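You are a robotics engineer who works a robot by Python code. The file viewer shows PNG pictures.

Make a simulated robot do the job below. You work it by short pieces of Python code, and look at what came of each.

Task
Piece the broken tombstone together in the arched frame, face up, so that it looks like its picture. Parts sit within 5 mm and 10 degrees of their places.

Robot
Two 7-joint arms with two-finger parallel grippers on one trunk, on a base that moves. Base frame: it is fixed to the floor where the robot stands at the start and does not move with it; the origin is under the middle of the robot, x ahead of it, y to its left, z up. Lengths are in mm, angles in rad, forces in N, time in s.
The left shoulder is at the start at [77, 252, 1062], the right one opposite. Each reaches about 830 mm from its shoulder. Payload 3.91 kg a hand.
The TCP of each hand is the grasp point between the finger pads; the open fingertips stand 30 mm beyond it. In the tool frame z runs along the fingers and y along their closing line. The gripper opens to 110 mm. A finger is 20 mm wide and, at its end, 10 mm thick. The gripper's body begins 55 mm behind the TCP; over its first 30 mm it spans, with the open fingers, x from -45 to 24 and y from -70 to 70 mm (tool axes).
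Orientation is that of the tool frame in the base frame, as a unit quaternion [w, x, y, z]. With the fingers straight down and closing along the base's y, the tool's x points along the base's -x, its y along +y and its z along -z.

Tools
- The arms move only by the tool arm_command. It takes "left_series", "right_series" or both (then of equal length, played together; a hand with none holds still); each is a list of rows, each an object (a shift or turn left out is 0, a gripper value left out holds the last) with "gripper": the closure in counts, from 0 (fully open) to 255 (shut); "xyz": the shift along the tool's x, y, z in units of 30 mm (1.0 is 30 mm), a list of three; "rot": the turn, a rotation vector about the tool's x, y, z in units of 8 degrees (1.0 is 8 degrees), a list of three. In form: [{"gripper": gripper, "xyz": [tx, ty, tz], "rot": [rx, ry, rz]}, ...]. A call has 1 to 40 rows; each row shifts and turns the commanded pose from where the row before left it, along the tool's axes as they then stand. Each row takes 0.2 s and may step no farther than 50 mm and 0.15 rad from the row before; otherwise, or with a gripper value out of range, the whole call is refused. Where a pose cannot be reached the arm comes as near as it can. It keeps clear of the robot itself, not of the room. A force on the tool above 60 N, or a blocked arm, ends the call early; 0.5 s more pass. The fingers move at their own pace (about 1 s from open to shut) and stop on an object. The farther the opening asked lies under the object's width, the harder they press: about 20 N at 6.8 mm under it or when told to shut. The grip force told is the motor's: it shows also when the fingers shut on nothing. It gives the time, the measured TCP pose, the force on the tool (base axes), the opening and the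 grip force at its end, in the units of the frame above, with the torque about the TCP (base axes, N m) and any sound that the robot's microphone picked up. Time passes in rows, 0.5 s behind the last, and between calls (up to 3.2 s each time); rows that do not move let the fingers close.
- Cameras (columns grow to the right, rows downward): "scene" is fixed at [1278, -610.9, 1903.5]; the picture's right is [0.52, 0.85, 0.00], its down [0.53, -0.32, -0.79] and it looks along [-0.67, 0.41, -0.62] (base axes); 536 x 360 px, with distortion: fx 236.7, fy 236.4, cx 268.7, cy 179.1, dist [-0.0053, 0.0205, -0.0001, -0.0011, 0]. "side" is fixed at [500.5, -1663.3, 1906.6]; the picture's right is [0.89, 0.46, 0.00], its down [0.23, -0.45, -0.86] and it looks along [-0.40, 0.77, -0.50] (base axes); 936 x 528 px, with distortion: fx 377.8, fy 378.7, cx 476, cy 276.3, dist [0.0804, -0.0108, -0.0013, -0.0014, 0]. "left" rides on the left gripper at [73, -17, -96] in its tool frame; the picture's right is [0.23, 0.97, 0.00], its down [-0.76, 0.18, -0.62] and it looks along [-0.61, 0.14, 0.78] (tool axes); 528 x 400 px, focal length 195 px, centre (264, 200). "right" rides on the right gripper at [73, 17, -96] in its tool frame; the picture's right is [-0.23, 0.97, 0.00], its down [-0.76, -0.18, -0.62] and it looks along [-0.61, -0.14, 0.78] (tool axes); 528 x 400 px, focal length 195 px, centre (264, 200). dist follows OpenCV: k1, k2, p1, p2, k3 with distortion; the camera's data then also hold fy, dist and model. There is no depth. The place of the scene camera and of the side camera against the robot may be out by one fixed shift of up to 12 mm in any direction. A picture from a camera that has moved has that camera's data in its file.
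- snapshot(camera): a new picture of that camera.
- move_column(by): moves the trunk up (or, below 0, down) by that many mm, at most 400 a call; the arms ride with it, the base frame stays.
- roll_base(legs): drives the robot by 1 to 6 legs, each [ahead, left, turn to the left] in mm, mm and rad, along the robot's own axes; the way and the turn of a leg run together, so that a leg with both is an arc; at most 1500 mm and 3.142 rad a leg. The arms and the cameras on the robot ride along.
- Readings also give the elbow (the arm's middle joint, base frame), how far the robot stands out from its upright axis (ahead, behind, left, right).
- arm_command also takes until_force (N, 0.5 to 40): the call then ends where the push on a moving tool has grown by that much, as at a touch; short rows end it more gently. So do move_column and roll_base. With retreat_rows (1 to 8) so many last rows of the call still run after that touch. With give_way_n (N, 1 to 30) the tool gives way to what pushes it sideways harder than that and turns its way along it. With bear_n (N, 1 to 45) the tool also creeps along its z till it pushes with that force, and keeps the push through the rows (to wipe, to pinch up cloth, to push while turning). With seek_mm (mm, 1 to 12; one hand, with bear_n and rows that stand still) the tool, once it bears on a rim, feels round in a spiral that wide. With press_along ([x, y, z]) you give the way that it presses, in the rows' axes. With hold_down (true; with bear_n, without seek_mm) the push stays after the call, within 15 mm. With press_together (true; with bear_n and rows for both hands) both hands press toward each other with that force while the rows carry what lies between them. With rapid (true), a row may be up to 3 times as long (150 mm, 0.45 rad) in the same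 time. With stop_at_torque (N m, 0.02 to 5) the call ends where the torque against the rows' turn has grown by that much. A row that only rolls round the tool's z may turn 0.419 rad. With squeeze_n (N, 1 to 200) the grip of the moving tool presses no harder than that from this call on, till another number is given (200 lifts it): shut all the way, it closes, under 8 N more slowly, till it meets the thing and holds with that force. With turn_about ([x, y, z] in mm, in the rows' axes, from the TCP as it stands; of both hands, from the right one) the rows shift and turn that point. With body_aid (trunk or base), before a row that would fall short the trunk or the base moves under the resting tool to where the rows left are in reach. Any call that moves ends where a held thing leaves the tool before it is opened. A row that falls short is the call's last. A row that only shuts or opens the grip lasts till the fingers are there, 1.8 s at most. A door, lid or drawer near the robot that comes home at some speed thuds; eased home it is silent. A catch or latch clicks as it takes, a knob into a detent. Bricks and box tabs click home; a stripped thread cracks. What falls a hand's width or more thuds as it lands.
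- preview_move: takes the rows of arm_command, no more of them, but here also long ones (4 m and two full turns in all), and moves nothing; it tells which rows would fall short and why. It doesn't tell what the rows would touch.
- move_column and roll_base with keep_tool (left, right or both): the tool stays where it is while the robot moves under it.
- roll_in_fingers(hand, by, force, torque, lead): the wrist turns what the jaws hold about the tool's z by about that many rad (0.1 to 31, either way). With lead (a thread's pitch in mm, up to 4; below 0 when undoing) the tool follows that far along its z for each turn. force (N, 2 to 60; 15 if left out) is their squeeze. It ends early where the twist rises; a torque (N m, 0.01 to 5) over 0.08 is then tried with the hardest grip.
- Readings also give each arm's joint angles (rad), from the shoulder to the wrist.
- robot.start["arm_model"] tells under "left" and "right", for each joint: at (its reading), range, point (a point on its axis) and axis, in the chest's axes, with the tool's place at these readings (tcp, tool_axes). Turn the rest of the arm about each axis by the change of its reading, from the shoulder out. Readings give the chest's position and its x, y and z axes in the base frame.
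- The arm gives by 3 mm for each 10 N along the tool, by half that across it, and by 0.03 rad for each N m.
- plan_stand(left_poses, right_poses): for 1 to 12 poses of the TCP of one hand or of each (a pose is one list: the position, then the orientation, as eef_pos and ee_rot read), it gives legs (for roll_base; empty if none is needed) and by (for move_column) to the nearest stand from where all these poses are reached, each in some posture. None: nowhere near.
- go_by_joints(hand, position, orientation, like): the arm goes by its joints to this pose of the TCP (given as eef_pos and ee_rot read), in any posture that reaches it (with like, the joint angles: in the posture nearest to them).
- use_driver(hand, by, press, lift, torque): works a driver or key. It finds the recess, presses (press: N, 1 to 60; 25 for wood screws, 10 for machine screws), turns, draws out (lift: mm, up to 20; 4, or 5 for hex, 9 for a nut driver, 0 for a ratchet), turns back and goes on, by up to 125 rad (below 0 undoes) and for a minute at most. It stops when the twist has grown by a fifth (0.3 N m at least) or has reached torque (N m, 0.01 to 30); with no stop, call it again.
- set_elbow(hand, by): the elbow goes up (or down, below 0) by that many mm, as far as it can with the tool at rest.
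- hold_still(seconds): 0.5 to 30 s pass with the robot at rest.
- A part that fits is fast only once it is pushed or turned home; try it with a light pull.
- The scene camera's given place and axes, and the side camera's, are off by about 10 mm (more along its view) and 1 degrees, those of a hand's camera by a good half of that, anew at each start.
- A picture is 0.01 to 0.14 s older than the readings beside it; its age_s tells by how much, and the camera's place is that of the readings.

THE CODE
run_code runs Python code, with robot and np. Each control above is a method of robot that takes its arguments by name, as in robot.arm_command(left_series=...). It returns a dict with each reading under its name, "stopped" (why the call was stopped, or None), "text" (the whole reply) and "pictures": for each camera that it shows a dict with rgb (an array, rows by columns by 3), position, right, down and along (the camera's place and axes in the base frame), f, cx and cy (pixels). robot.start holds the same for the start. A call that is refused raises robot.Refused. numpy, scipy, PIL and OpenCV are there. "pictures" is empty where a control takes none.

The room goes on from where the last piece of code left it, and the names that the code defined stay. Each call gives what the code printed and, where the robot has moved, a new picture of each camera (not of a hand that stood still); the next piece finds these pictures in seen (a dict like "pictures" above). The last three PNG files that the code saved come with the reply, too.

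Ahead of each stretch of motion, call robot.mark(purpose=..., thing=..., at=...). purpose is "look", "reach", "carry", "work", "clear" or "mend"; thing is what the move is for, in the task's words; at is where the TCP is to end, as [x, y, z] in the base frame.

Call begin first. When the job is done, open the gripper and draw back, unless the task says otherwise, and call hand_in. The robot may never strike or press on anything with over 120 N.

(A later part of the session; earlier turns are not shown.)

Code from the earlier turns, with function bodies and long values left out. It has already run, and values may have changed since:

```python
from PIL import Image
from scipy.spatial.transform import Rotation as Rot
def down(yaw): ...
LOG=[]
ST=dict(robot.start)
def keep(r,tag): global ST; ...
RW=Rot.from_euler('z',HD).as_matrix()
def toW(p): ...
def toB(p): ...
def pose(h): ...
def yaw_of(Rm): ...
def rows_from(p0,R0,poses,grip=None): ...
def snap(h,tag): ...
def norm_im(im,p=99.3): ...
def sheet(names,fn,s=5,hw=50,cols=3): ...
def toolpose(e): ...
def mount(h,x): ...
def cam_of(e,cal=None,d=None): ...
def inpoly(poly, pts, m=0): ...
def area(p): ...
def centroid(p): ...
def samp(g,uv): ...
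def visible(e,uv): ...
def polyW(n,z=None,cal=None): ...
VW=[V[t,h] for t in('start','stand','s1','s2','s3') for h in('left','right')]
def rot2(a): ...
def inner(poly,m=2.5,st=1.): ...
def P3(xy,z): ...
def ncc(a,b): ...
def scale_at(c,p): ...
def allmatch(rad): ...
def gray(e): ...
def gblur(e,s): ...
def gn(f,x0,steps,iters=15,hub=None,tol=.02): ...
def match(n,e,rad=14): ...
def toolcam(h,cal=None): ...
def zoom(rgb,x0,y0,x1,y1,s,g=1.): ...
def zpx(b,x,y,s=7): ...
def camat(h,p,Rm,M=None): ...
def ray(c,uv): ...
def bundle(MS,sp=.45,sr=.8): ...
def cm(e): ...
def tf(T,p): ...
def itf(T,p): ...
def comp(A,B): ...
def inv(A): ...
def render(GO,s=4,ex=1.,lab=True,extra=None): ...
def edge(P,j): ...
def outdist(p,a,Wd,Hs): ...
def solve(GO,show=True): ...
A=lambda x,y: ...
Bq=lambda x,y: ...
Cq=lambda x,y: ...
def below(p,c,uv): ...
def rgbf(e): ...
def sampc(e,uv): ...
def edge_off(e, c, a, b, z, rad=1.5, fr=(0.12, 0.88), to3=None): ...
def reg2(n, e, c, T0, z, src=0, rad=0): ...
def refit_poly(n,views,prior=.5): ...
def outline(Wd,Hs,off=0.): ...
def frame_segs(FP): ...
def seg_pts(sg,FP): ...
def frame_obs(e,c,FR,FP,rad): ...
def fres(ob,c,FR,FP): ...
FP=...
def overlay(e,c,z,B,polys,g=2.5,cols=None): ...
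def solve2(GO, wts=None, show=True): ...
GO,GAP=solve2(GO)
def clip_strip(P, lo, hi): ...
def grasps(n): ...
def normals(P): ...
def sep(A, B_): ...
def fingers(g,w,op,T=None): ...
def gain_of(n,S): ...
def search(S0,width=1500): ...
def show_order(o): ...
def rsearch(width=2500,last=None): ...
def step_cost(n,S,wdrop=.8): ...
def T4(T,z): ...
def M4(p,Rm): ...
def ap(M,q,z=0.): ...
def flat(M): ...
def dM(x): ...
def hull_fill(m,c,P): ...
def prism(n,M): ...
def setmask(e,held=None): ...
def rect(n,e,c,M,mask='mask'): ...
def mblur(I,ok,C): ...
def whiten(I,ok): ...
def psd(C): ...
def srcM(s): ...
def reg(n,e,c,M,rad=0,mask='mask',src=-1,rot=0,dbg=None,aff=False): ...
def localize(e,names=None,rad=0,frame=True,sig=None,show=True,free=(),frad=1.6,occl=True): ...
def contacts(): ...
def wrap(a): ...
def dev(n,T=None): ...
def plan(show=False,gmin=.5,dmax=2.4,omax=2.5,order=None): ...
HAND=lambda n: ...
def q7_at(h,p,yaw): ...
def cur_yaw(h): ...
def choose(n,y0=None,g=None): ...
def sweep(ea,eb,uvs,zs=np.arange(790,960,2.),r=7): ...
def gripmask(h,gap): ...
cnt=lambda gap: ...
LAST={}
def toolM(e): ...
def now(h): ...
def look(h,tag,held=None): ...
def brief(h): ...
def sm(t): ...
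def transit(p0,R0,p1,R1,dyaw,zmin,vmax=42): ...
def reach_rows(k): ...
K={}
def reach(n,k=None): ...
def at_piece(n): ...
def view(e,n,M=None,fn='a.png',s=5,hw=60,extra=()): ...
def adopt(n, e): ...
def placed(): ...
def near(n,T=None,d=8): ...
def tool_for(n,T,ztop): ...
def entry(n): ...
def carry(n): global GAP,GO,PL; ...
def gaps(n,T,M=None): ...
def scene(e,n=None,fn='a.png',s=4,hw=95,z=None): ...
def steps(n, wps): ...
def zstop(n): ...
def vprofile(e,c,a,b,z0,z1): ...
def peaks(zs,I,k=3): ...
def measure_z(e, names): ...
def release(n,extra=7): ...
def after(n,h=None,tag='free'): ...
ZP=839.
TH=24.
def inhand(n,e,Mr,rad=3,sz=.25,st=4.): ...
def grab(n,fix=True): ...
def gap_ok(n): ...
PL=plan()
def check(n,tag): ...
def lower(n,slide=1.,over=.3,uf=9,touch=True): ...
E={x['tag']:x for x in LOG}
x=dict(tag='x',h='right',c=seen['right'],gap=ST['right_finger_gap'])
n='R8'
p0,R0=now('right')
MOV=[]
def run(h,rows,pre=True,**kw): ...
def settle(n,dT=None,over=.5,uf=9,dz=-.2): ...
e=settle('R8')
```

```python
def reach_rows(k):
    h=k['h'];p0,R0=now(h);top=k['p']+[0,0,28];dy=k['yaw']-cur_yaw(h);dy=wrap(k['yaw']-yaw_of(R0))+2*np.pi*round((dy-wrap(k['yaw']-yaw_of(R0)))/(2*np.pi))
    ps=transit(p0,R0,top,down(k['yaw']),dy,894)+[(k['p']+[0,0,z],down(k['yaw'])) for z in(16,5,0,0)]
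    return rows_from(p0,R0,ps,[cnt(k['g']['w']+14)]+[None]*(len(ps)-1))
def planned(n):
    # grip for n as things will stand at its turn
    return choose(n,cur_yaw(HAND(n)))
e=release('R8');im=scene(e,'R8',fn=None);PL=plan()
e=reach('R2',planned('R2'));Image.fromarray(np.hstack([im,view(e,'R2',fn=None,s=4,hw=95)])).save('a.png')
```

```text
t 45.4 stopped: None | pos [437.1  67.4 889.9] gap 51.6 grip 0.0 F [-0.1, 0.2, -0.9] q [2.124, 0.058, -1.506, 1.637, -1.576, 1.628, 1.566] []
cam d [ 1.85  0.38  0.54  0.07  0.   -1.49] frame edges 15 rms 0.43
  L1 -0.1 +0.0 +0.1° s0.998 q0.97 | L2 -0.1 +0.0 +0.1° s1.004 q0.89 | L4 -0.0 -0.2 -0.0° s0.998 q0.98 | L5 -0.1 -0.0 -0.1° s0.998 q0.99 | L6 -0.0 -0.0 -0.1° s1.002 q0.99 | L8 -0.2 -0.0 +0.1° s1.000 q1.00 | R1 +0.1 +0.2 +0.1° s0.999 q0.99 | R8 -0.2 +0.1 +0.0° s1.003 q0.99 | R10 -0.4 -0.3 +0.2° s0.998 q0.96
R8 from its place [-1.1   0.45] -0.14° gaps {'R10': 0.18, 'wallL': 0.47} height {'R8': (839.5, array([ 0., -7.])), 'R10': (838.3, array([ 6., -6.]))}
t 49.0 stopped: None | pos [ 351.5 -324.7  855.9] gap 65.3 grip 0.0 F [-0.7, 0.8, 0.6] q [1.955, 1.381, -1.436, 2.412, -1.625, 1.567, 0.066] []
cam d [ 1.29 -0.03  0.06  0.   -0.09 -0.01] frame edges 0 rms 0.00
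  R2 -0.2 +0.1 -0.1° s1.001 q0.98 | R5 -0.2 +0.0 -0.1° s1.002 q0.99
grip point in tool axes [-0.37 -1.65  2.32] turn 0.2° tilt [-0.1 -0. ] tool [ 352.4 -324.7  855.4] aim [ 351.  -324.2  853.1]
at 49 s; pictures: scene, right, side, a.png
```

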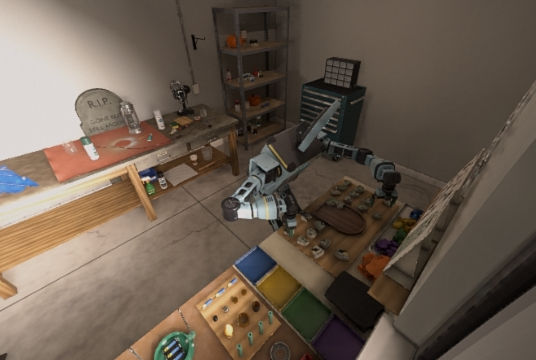

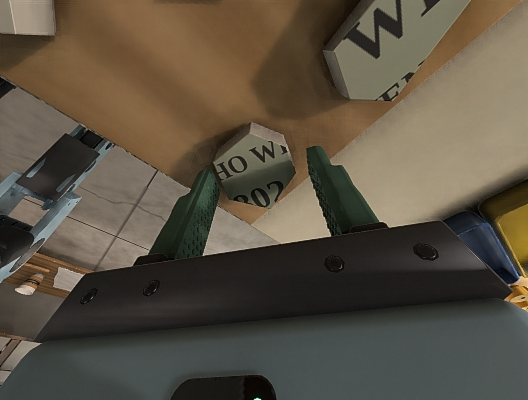

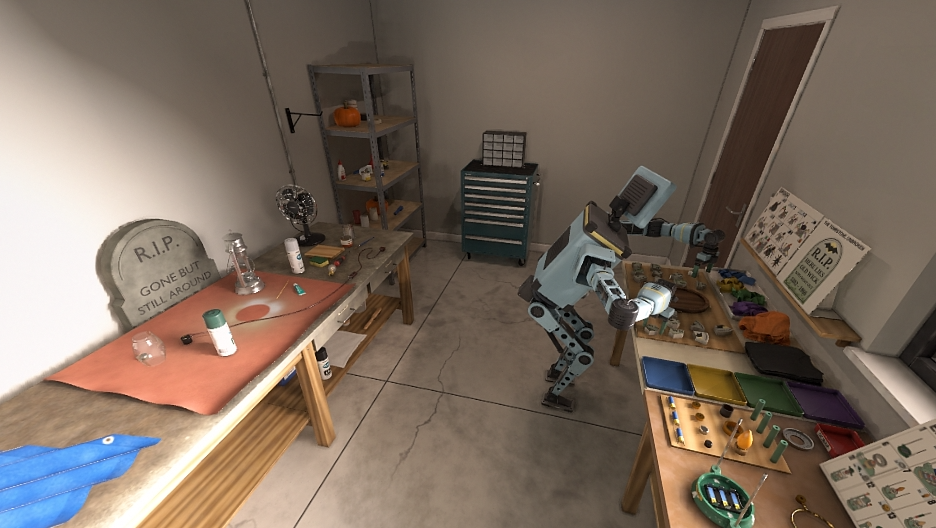

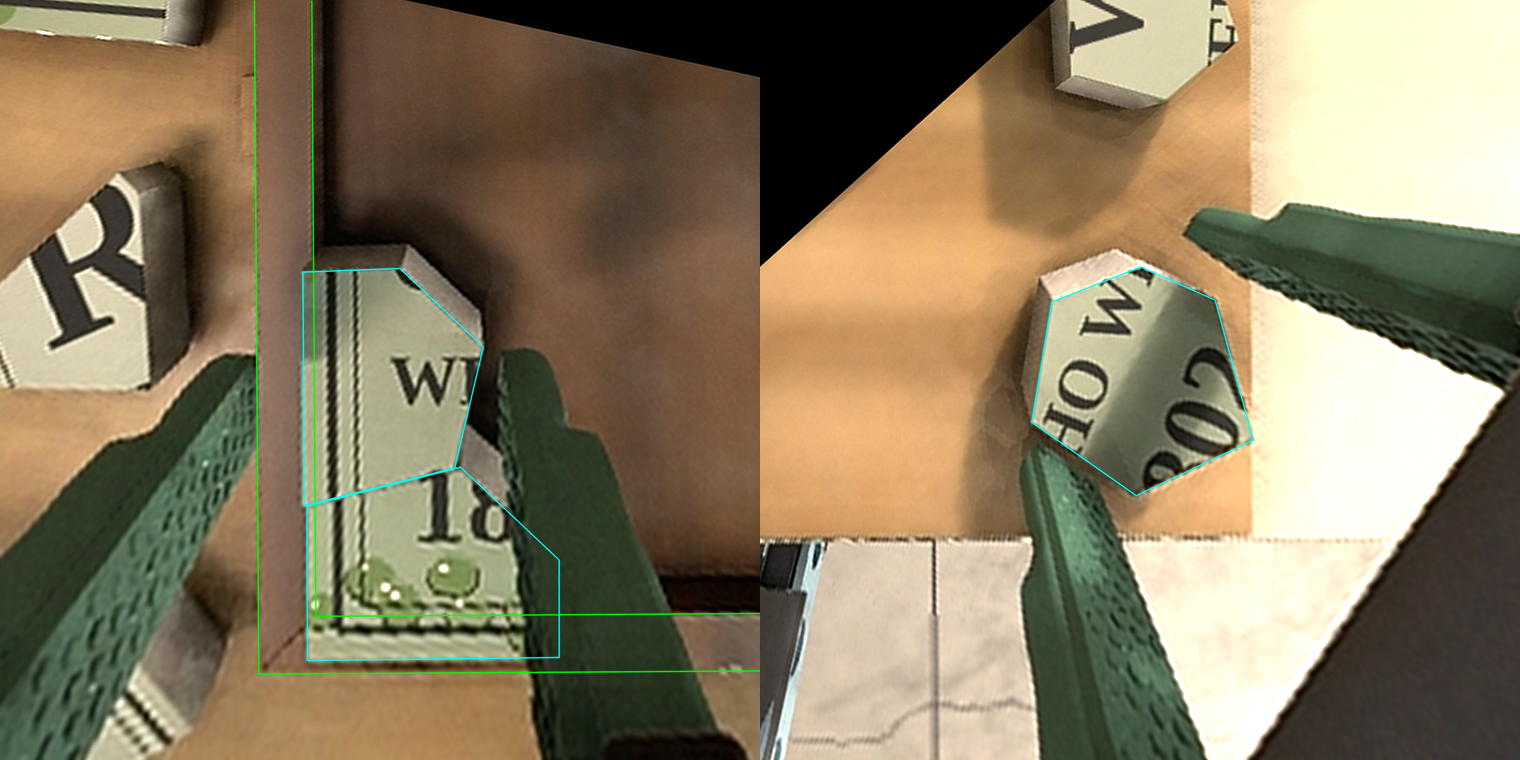

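```python
def reach_rows(k,dz=-1.5):
    h=k['h'];p0,R0=now(h);top=k['p']+[0,0,28];dy=k['yaw']-cur_yaw(h);dy=wrap(k['yaw']-yaw_of(R0))+2*np.pi*round((dy-wrap(k['yaw']-yaw_of(R0)))/(2*np.pi))
    ps=transit(p0,R0,top,down(k['yaw']),dy,894)+[(k['p']+[0,0,z+dz],down(k['yaw'])) for z in(16,5,0)]
    return rows_from(p0,R0,ps,[cnt(k['g']['w']+14)]+[None]*(len(ps)-1))
def reach(n,k=None,dz=-1.5):
    k=K[n]=k or choose(n);rows=reach_rows(k,dz)
    print(n,'yaw %.2f -> %.2f'%(k['yaw'],k['yaw']+k['dl']),k['g']['typ'],k['g']['j'],k['g']['s'],'drop' if k['drop'] else 'seat')
    robot.mark(purpose='reach',thing='tombstone piece',at=toB(k['p']).tolist())
    run(k['h'],rows);return at_piece(n)
e=reach('L2',dz=-.7);view(e,'L2');
```

```text
L2 yaw -2.35 -> -1.56 A 0 -5.0 seat
t 52.8 stopped: None | pos [352.7 230.6 851.9] gap 61.5 grip 0.1 F [0.2, -0.4, -0.6] q [1.855, 1.035, -1.332, 2.433, 1.473, -1.681, -0.972] []
cam d [ 2.49  2.39 -0.22  0.03 -0.04 -0.16] frame edges 2 rms 0.14
  L1 -0.1 -0.2 +0.1° s1.001 q0.99 | L2 -0.1 -0.1 -0.0° s0.999 q0.97 | L5 -0.1 -0.0 +0.0° s1.000 q1.00 | L6 +0.0 -0.0 +0.1° s1.002 q0.99
grip point in tool axes [-1.05 -1.28 -1.91] turn 0.2° tilt [ 4.1 -2.9] tool [355.7 231.3 851.1] aim [354.1 231.7 853.1]
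at 53 s; pictures: scene, left, side, a.png
```

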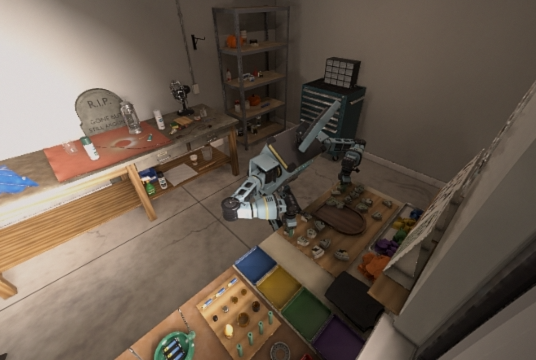

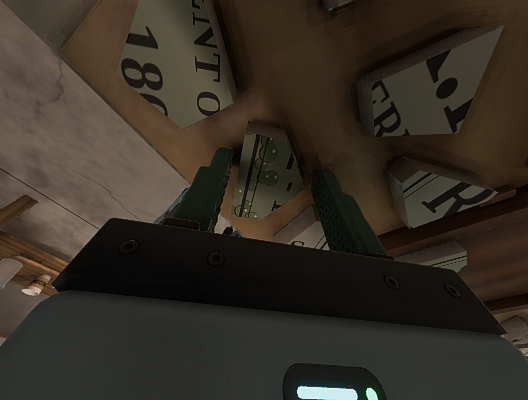

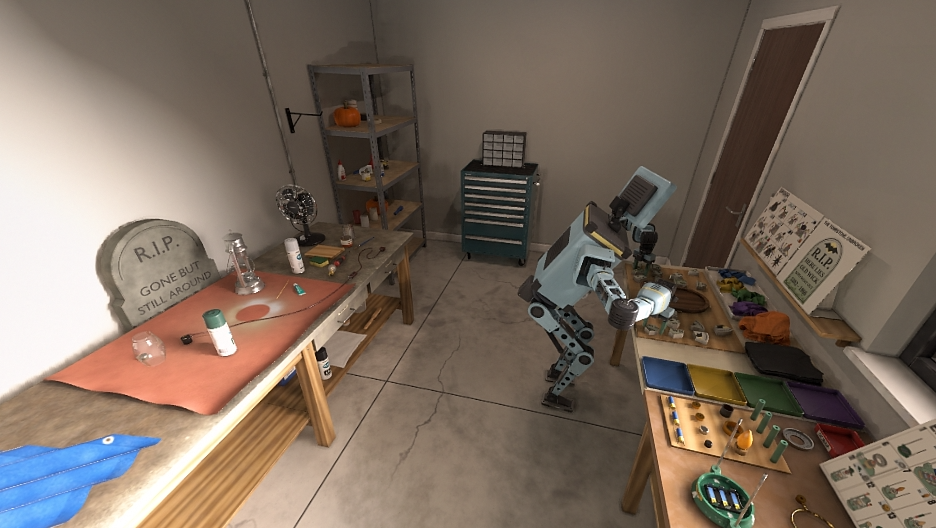

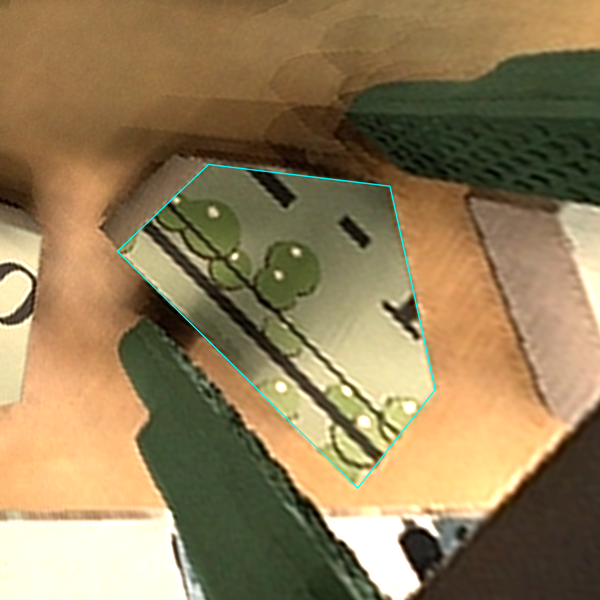

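```python
DL={'left':np.zeros(3),'right':np.zeros(3)};DC={'left':np.zeros(3),'right':np.zeros(3)}
def refit_offsets():
    for h in DL:
        A=[];b=[]
        for x in LOG:
            if x['h']==h and 'd' in x and (x in VW if False else True) and (x.get('loc') is None or len(x['loc'])>=2) and np.abs(x['d']).max()>0:
                p,Rm=toolpose(x);A.append(np.c_[Rm[:2,:2],np.eye(2)]);b.append((toolM(x)[:3,3]-p)[:2])
        A=np.concatenate(A);b=np.concatenate(b);s=np.linalg.lstsq(np.r_[A,.2*np.eye(4)],np.r_[b,np.zeros(4)],rcond=None)[0]
        DL[h]=np.r_[s[:2],0];DC[h]=np.r_[s[2:],0];print(h,s.round(2),'rms',(A@s-b).std().round(2),len(b)//2)
refit_offsets()
def look(h,tag,held=None):
    e=snap(h,tag);p,Rm=toolpose(e);e['tp']=(p+Rm@DL[h]+DC[h],Rm);setmask(e,held);LAST[h]=e;return e
CURH=['left']
def now(h):
    CURH[0]=h
    if LAST.get(h) is not None: M=toolM(LAST[h]);return M[:3,3],M[:3,:3]
    p,Rm=pose(h);return p+Rm@DL[h]+DC[h],Rm
def rows_from(p0,R0,poses,grip=None):
    dl=DL[CURH[0]];rows=[];p=np.array(p0,float)-R0@dl;Rm=R0.copy()
    for i,(pn,Rn) in enumerate(poses):
        pn=np.array(pn,float)-Rn@dl
        row={'xyz':[float(x) for x in Rm.T@(pn-p)/30],'rot':[float(x) for x in Rot.from_matrix(Rm.T@Rn).as_rotvec()/np.radians(8)]}
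        if grip is not None and grip[i] is not None: row['gripper']=int(grip[i])
        rows.append(row);p=pn;Rm=Rn
    return rows
e=grab('L2',fix=False);view(e,'L2',toolM(e)@K['L2']['Mr']);assert gap_ok('L2')
e=carry('L2');scene(e,'L2',fn='b.png');
```

```text
left [ 1.74 -0.81  1.72  0.39] rms 0.24 6
right [0.59 0.07 0.71 0.03] rms 0.46 18
outline moved by [0.1 0.2 0.1 0.1 0.2]
t 53.8 stopped: None | pos [352.7 230.5 852.1] gap 46.8 grip 20.2 F [0.3, 0.1, 0.0] q [1.855, 1.035, -1.33, 2.435, 1.473, -1.681, -0.972] ['left_mean force: [0.03, 0.08, -0.15]', 'right_mean force: [0.21, 0.02, -0.18]']
in hand: shift [ 1.17 -0.88 -0.05] tilt mrad [1.5 1.3] turn 0.54° q 0.98 res 0.02
cam d [ 0.22  0.28 -0.22  0.02  0.01 -0.19] frame edges 0 rms 0.00
  L1 -0.1 -0.1 +0.1° s1.001 q0.99 | L5 -0.0 +0.0 +0.0° s1.000 q1.00 | L6 +0.1 +0.0 +0.1° s1.002 q0.99
piece top at [348.08 230.72 831.19] tilt [ 0.9 -1.5] width 47.5 depth 9.9
t 56.8 stopped: None | pos [385.7  -4.3 888.9] gap 46.8 grip 20.0 F [0.4, 0.1, -0.6] q [2.082, 0.237, -1.454, 1.977, 1.56, -1.689, 0.168] []
in hand: shift [-0.    0.01 -0.04] tilt mrad [ 1.1 -3.4] turn 0.03° q 0.95 res 0.02
cam d [ 0.45 -0.1   0.01 -0.01 -0.46  0.09] frame edges 13 rms 0.25
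  R8 +0.0 +0.0 -0.0° s1.006 q0.99 | R10 -0.0 +0.0 -0.0° s1.001 q0.98
piece: off goal [ 0.24 -0.59] -0.08° entry [ 1.9 -1.7] clear 2.2 bottom over floor 30.11 tilt [-4.4  0.1] gaps {'R10': 0.93, 'foot': 0.53}
at 57 s; pictures: scene, left, side, a.png, b.png
```

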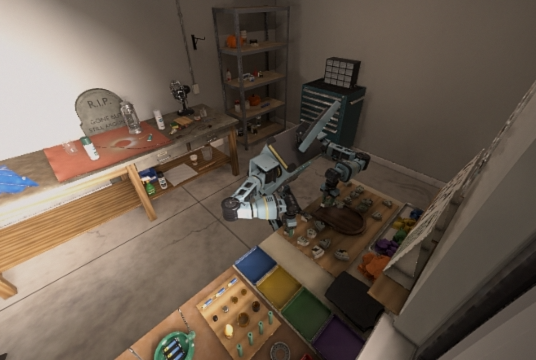

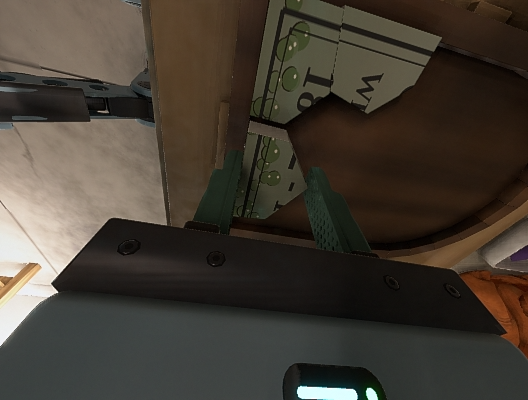

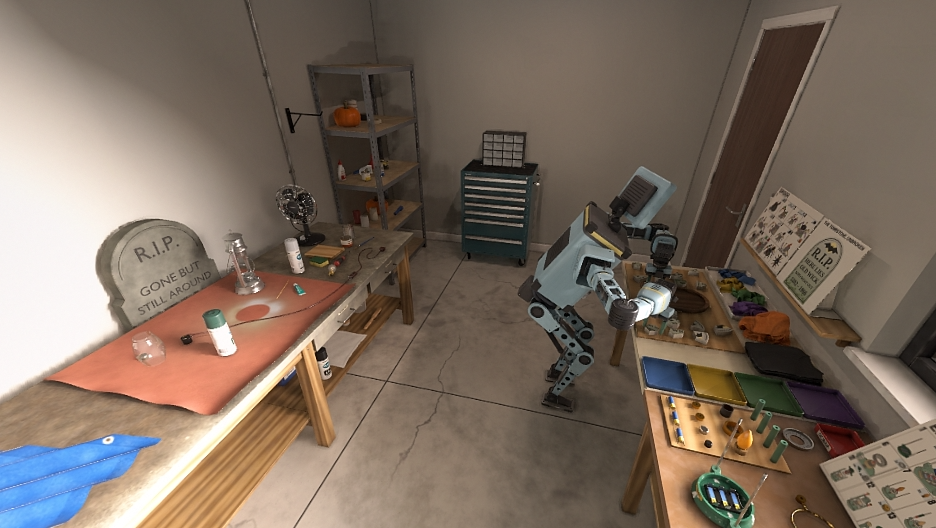

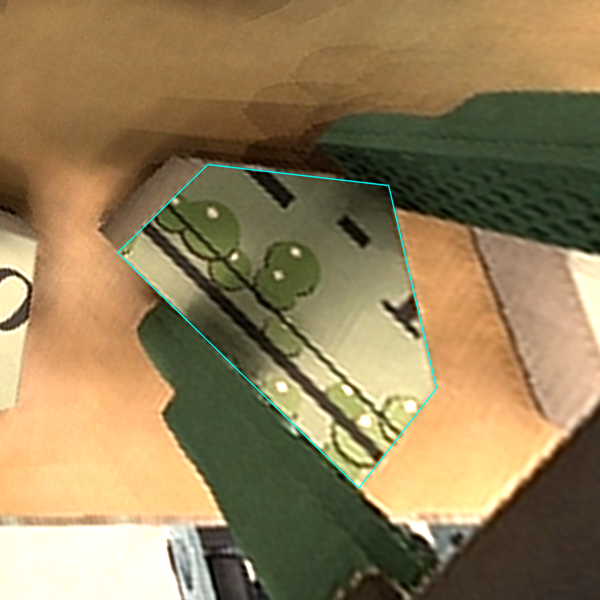

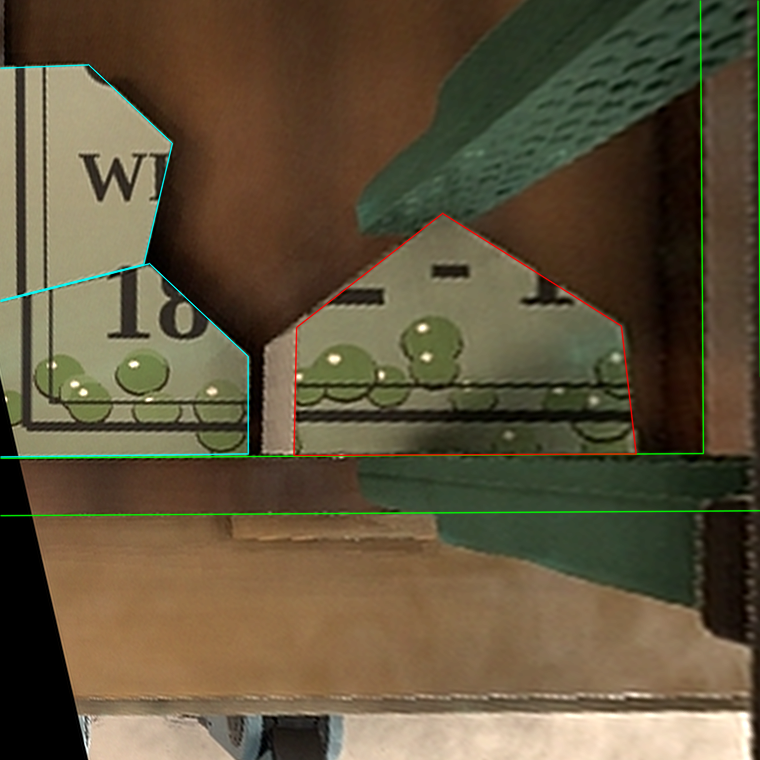

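```python
def zstop(n):
    k=K[n];depth=30-k['Mr'][2,3]
    return ZP+(depth+2.5 if k['drop'] else 2.6)
def lower(n,slide=.5,uf=8):
    k=K[n];E=entry(n);Tg=PL[n]['T'];z0=k['z'];z1=zstop(n);L=np.linalg.norm(PL[n]['off']);Ts=E+(Tg-E)*slide
    zc=(ZP if near(n) else FP['z'])+TH+2.5;zc=min(zc,z0-.5);far=np.linalg.norm((E-k['T'])[:2])>2
    wps=([(k['T']+(E-k['T'])*.7,(z0+zc)/2)] if far else [])+[(E,zc)]
    m=max(2,int(np.ceil((zc-z1)/4.8)));wps+=[(E,z) for z in np.linspace(zc,z1+.6,m+1)[1:]]+[(Ts,z1)]
    robot.mark(purpose='carry',thing='tombstone piece',at=toB(tool_for(n,Tg,ZP+(z1-ZP-1.5 if k['drop'] else 0))[:3,3]).tolist())
    run(k['h'],steps(n,wps),pre=False,until_force=uf);print('aimed at',(Ts-Tg)[:2].round(2),round(z1-ZP,1));return check(n,'low')
e=lower('L2');scene(e,'L2');
```

```text
t 58.8 stopped: None | pos [387.5  -5.4 863.9] gap 46.8 grip 19.8 F [0.0, 0.1, -1.3] q [2.033, 0.243, -1.491, 1.972, 1.503, -1.655, 0.154] []
aimed at [ 0.96 -0.86] 2.6
in hand: shift [0.03 0.04 0.03] tilt mrad [ 1.5 -1.1] turn 0.01° q 0.95 res 0.01
cam d [ 0.26 -1.39 -0.43 -0.08  0.24 -0.27] frame edges 5 rms 0.16
  R8 -0.1 +0.1 +0.1° s1.006 q0.99 | R10 -0.1 +0.0 +0.1° s1.000 q0.98
piece: off goal [ 1.44 -1.44] -0.06° entry [ 1.9 -1.7] clear 2.2 bottom over floor 3.03 tilt [2.  7.1] gaps {'R10': 1.77, 'foot': 1.73}
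at 59 s; pictures: scene, left, side, a.png
```

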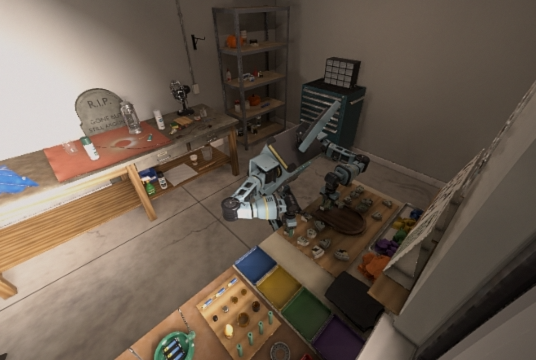

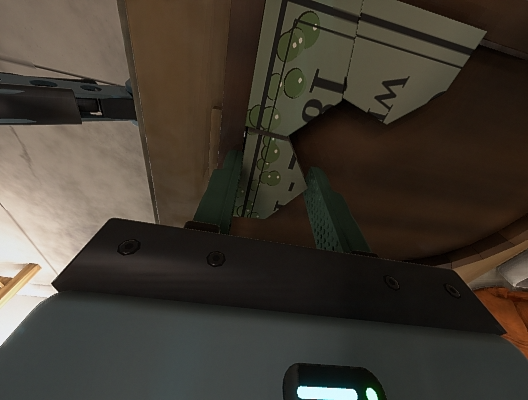

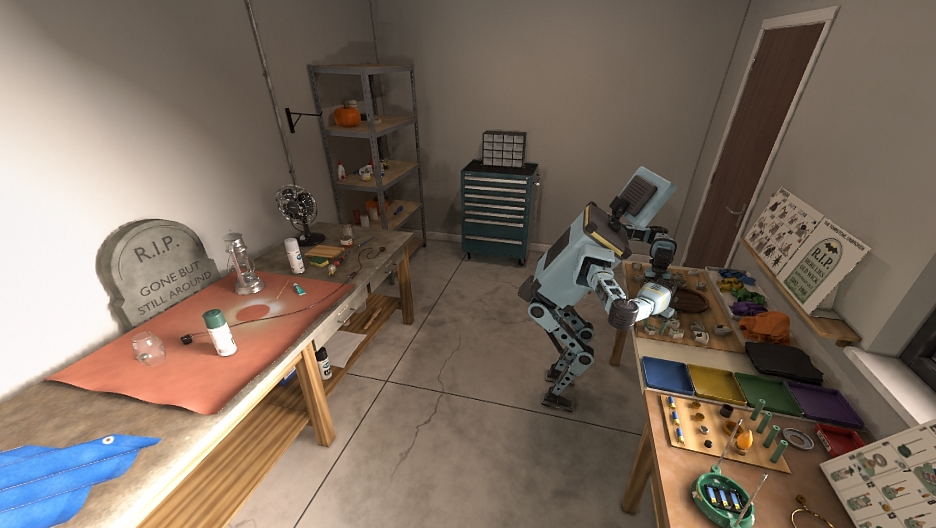

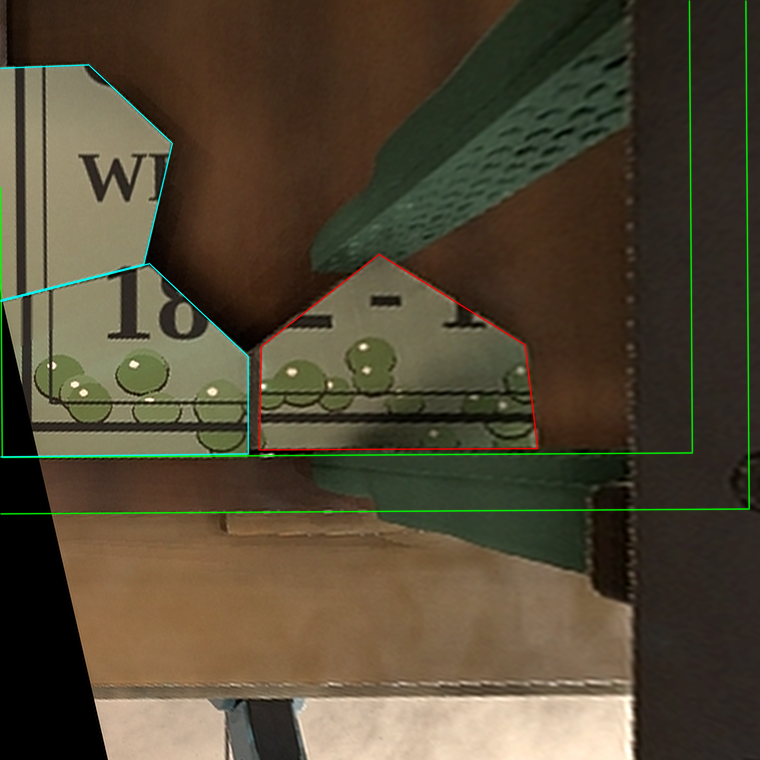

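```python
e=settle('L2',dT=[-1.5,2.0,0],over=.4);scene(e,'L2');
```

```text
t 59.5 stopped: None | pos [386.5  -1.8 860.2] gap 46.8 grip 19.6 F [1.3, -0.8, 2.3] q [2.03, 0.251, -1.494, 1.981, 1.497, -1.651, 0.154] []
asked [-1.74  2.32  0.  ]
in hand: shift [0.02 0.03 0.01] tilt mrad [ 1.4 -1.4] turn 0.01° q 0.95 res 0.01
cam d [-0.11 -1.68  0.49 -0.23 -0.55  0.12] frame edges 5 rms 0.25
  R8 +0.1 -0.1 +0.1° s1.006 q0.99 | R10 -0.0 +0.5 +0.2° s1.001 q0.98
  (R10 has shifted)
piece: off goal [1.34 0.95] 0.00° entry [ 1.9 -1.7] clear 2.2 bottom over floor 1.00 tilt [3.9 8.4] gaps {'R10': -0.16, 'foot': 1.68}
at 60 s; pictures: scene, side, a.png
```

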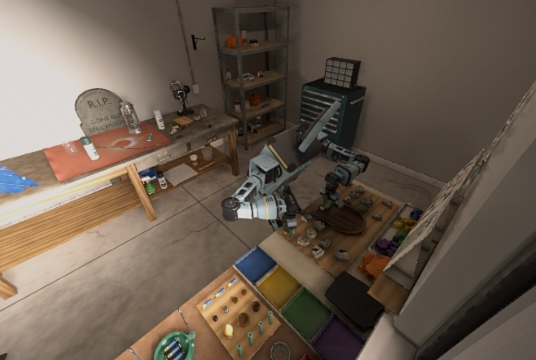

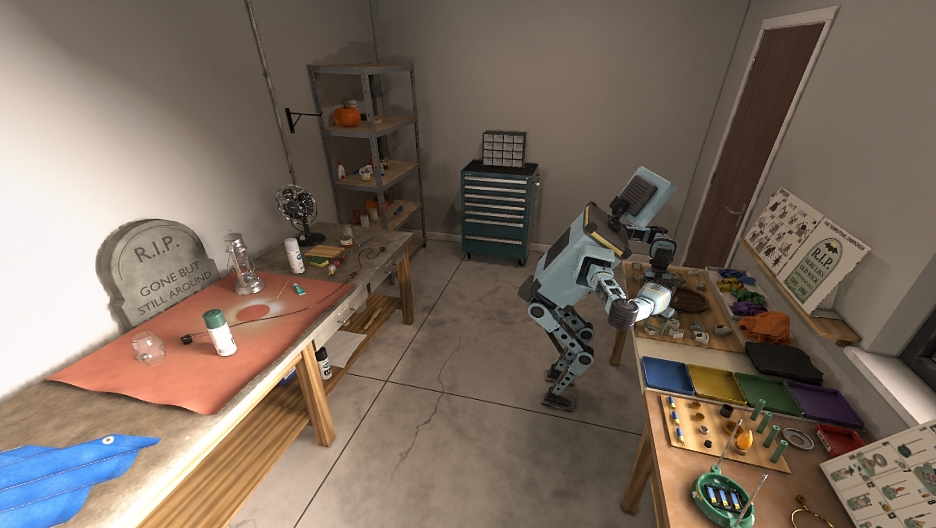

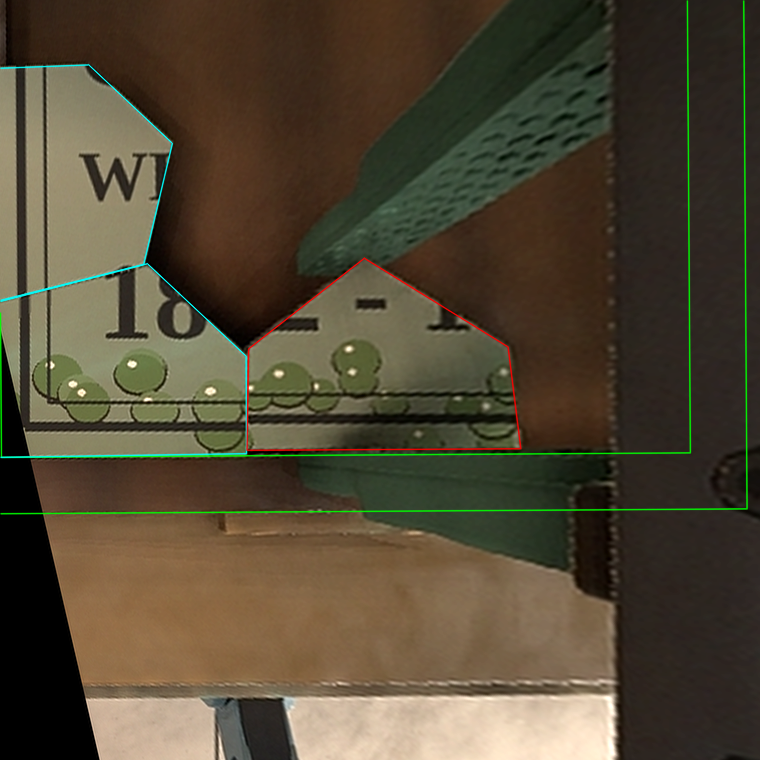

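```python
F=np.array(ST['left_wrist_force'])@RW;Tq=np.array(ST['left_wrist_torque'])@RW;print(F.round(2),Tq.round(3))
E={x['tag']:x for x in LOG}
for t in('L2-shut','L2-hover','L2-low','L2-set'):
    x=E[t];print(t,'reading',toW(x['p']).round(1),'camera data',x['tp'][0].round(1),'located',toolM(x)[:3,3].round(1),'tilt',(toolM(x)[:2,2]*1000).round(1),'yaw %.4f'%yaw_of(toolM(x)[:3,:3]))
print(K['L2']['Mr'][:3,3],K['L2']['T'])
Image.fromarray(np.hstack([zoom(E[t]['c']['rgb'],190,90,350,240,5,3) for t in('L2-hover','L2-set')])).save('a.png')
```

```text
[ 1.09 -1.07  2.3 ] [-0.013  0.034  0.   ]
L2-shut reading [352.7 230.5 852.1] camera data [355.4 231.1 851.5] located [355.7 231.3 851.3] tilt [1.2 5. ] yaw -2.3463
L2-hover reading [385.7  -4.3 888.9] camera data [386.5  -2.3 889.3] located [386.9  -2.4 889.3] tilt [1.9 0.6] yaw -1.5684
L2-low reading [387.5  -5.4 863.9] camera data [388.   -1.8 862.5] located [388.2  -3.2 862.1] tilt [-2.6 -5. ] yaw -1.5677
L2-set reading [386.5  -1.8 860.2] camera data [388.3   0.9 859.6] located [ 3.882e+02 -7.000e-01  8.601e+02] tilt [-4.8 -6.5] yaw -1.5668
[-5.80936401 -4.93589155 20.11726979] [383.14187955  -6.71030013   0.78909994]
at 60 s; pictures: a.png
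```

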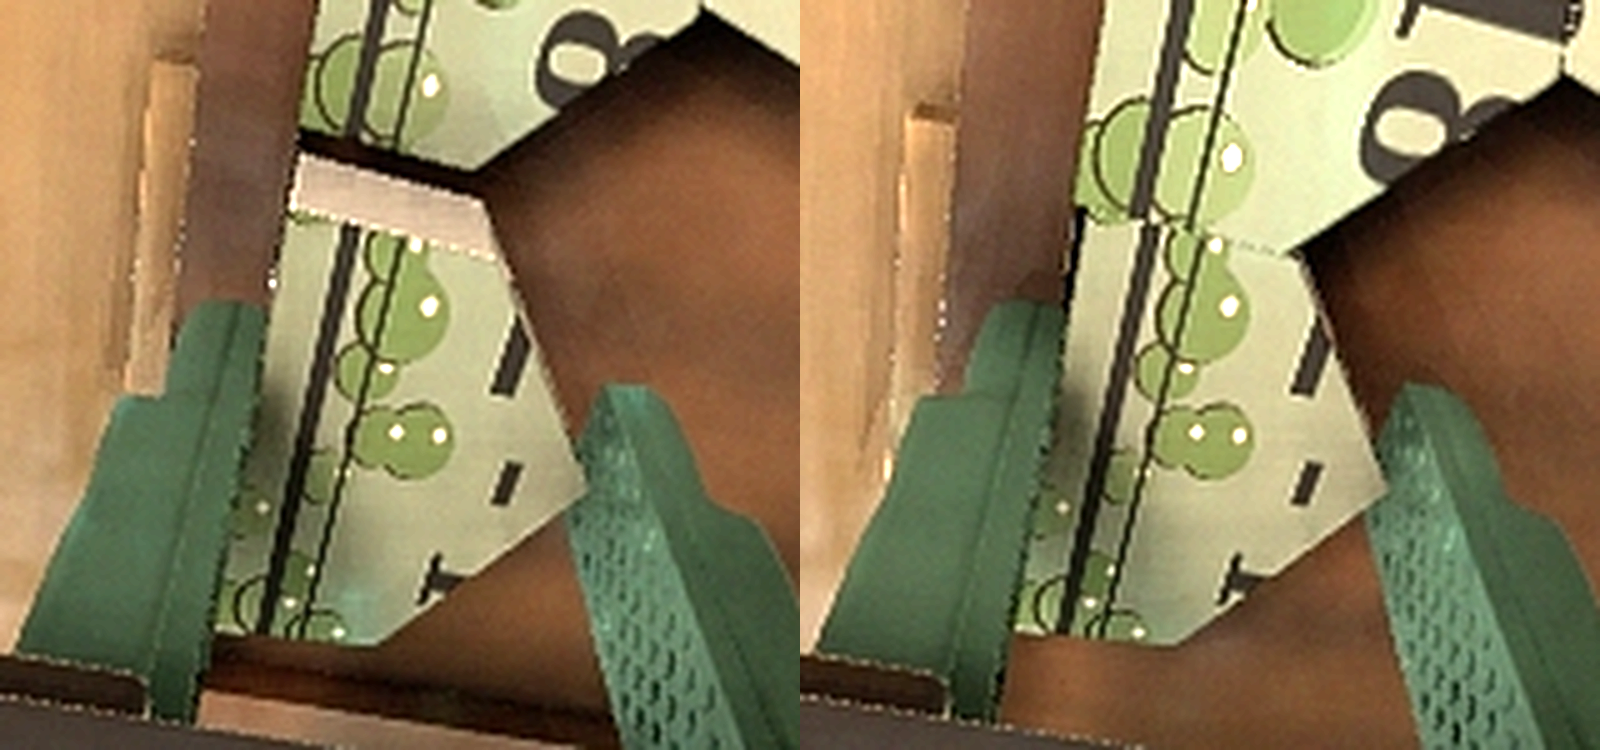

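```python
e=release('L2');im=scene(e,'L2',fn=None);PL=plan(True)
e=reach('L8');Image.fromarray(np.hstack([im,view(e,'L8',fn=None,s=4,hw=95)])).save('a.png')
```

```text
t 61.0 stopped: None | pos [385.2  -1.1 887.1] gap 53.4 grip 0.0 F [0.5, 0.1, 0.1] q [2.068, 0.25, -1.445, 1.986, 1.557, -1.691, 0.162] []
cam d [ 0.53 -0.16  0.98 -0.12 -0.75  0.18] frame edges 14 rms 0.45
  L2 -0.5 +0.6 -0.2° s1.001 q0.95 | R8 -0.0 +0.5 -0.1° s1.006 q0.99 | R10 -0.1 +0.9 -0.1° s0.999 q0.98
L2 from its place [0.59 1.3 ] -0.19° gaps {'R10': 0.09, 'foot': 1.06} height {'L2': (839.3, array([ 0., -8.])), 'R10': (838.9, array([-2.,  3.]))}
L8 shift [-0.  -0.1] 0.0° entry [0.9 1. ] clear 1.33
R2 shift [-0.1  1.3] 0.1° entry [ 2.5 -1.6] clear 1.50
L1 shift [-0.5  0.3] 0.0° entry [ 2.5 -0.3] clear 2.20
L4 shift [-0.3 -0.2] 0.3° entry [2.5 1.5] clear 1.83
L3 shift [-0.6 -0.3] 0.0° entry [2.  1.9] clear 2.20
R3 shift [-1.  -0.2] -0.1° entry [1.1 2.5] clear 2.20
R5 shift [-0.9 -0.1] -0.2° entry [2.5 1.2] clear 2.20
L7 shift [-0.8 -0.7] -0.2° entry [-0.9  2.1] clear 2.20
L9 shift [-1.3 -1.3] 0.0° entry [1.4 2.5] clear 2.20
R9 shift [-0.1 -0.4] 0.0° entry [-1.4  2.5] clear 2.20
R4 shift [ 0.1 -0.7] 0.2° entry [1.2 2.3] clear 2.20
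L10 shift [-1.1  0. ] 0.0° entry [ 2.5 -1. ] clear 1.30
R7 shift [0.  0.1] 0.1° entry [-2.5  0.4] clear 2.05
R6 shift [-0.3  0. ] 0.1° entry [-2.5 -1.1] clear 1.98
L6 shift [-0.8  0.2] 0.0° entry [ 0.  -2.5] clear 2.20
L5 shift [-0.1  0.5] -0.1° entry [ 1.6 -2.4] clear 2.20
R1 shift [-0.1  0. ] -0.1° entry [0. 0.] clear 1.19
squeeze 0.0
L8 yaw -2.30 -> -0.65 A 2 0.0 seat
t 63.7 stopped: None | pos [541.1 158.5 851.1] gap 77.4 grip 0.0 F [0.8, -0.1, 0.1] q [2.014, 0.581, -1.461, 1.658, 1.477, -1.63, -1.234] []
cam d [ 0.96 -1.56  0.23  0.03 -0.12  0.29] frame edges 6 rms 0.39
  L5 -0.0 +0.1 -0.0° s0.999 q1.00 | L7 +0.1 +0.0 -0.1° s1.000 q0.99 | L8 +0.1 +0.2 +0.1° s0.999 q0.99 | L10 +0.0 +0.2 +0.1° s1.001 q0.98
grip point in tool axes [ 0.94 -1.2  -1.52] turn 0.1° tilt [-0.2 -7.9] tool [543.6 157.7 851.5] aim [543.1 159.1 853.1]
at 64 s; pictures: scene, left, side, a.png
```

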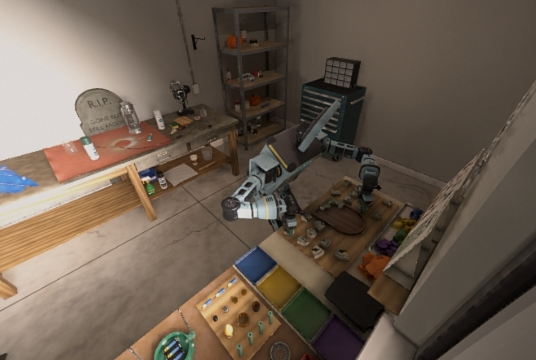

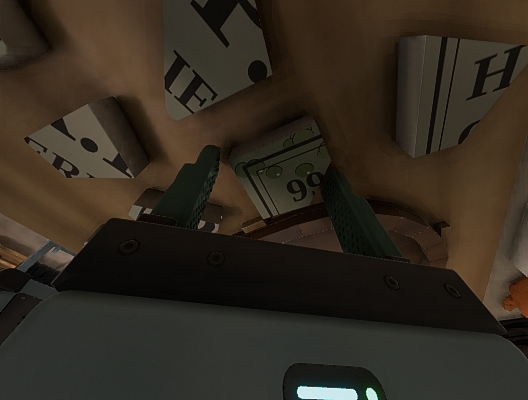

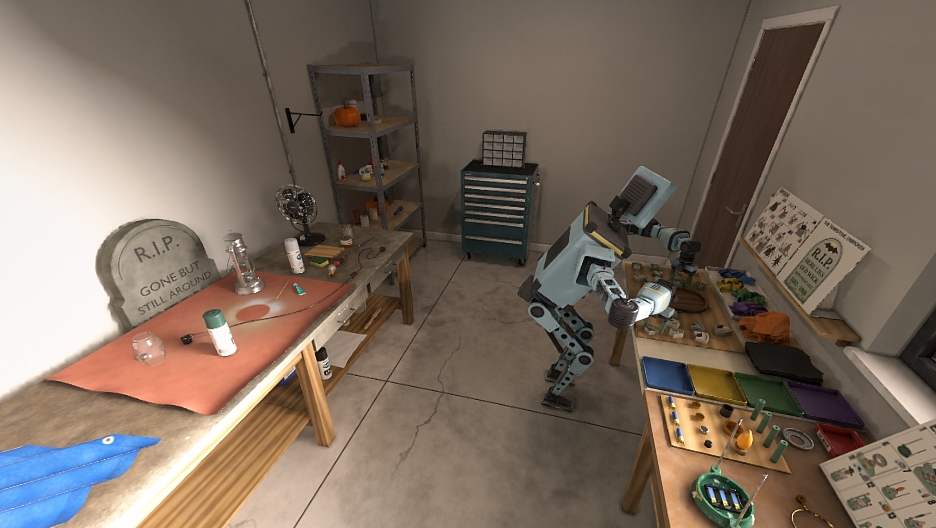

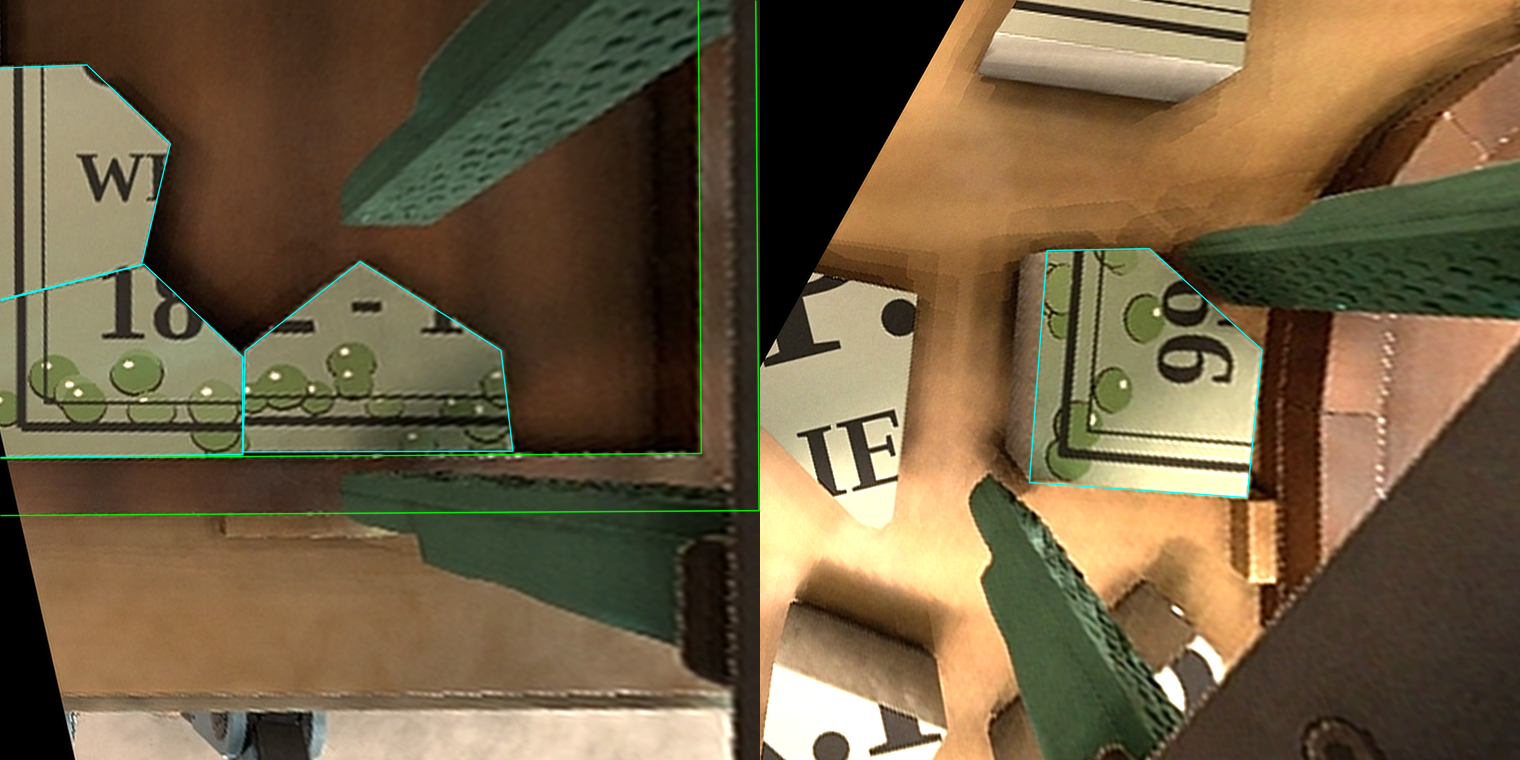

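```python
def carry(n,hv=5,lead=13):
    global PL,GO,GAP
    k=K[n];h=k['h'];GO,GAP=solve2(GO,show=False);PL=plan();p0,R0=now(h)
    zh=(ZP if near(n) else FP['z'])+hv+TH-.8;Mt=tool_for(n,entry(n),zh);p1,R1=Mt[:3,3],Mt[:3,:3]
    dy=wrap(yaw_of(R1)-yaw_of(R0));up=p0+[0,0,29];top=np.r_[p1[:2],max(p1[2]+lead,897)]
    ps=[(p0+[0,0,10],R0),(up,R0)]+transit(up,R0,top,R1,dy,902)+[(p1+(top-p1)*.4,R1),(p1+(top-p1)*.08,R1),(p1,R1)]
    robot.mark(purpose='carry',thing='tombstone piece',at=toB(tool_for(n,PL[n]['T'],ZP)[:3,3]).tolist())
    run(h,rows_from(p0,R0,ps));return check(n,'hover')
e=grab('L8',fix=False);view(e,'L8',toolM(e)@K['L8']['Mr']);assert gap_ok('L8')
e=carry('L8');scene(e,'L8',fn='b.png',z=FP['z']);
```

```text
outline moved by [0.2 0.1 0.1 0.1 0.2]
t 64.8 stopped: None | pos [541.1 158.5 850.9] gap 62.2 grip 20.3 F [0.2, 0.1, -0.7] q [2.014, 0.581, -1.461, 1.658, 1.477, -1.63, -1.234] ['left_mean force: [0.19, -0.31, 0.24]', 'right_mean force: [-0.23, 0.09, -0.17]']
in hand: shift [ 0.61 -0.64  0.15] tilt mrad [0.1 0.7] turn -0.12° q 0.99 res 0.01
cam d [ 0.81 -1.66  0.27 -0.1  -0.24 -0.13] frame edges 0 rms 0.00
  L5 -0.1 +0.1 -0.0° s0.999 q1.00 | L7 +0.0 -0.0 -0.2° s1.000 q0.99 | L10 -0.1 +0.1 +0.1° s1.001 q0.98
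piece top at [548.03 154.74 831.08] tilt [-0.2 -0.5] width 63.5 depth 9.7
t 69.2 stopped: None | pos [385.9 -76.1 890.1] gap 62.2 grip 19.6 F [0.5, -0.4, -0.3] q [2.073, 0.021, -1.466, 1.765, 1.534, -1.677, 1.084] []
in hand: shift [-0.03 -0.02  0.02] tilt mrad [-0.4  0.7] turn -0.01° q 0.99 res 0.0
cam d [ 0.27 -0.58  0.45 -0.21  0.08 -0.71] frame edges 15 rms 0.40
  L2 +0.2 -0.2 +0.2° s1.000 q0.96 | R1 +0.2 +0.3 -0.1° s1.000 q0.99 | R2 +0.1 -0.0 +0.0° s1.005 q0.92 | R8 +0.0 -0.1 +0.0° s1.004 q0.99 | R10 +0.1 -0.1 +0.1° s0.999 q0.98
piece: off goal [0.33 2.08] -0.49° entry [1.  1.1] clear 1.4 bottom over floor 29.16 tilt [-0.9  1.2] gaps {'L2': 0.03, 'wallR': 2.27, 'foot': 0.37}
at 69 s; pictures: scene, left, side, a.png, b.png
```

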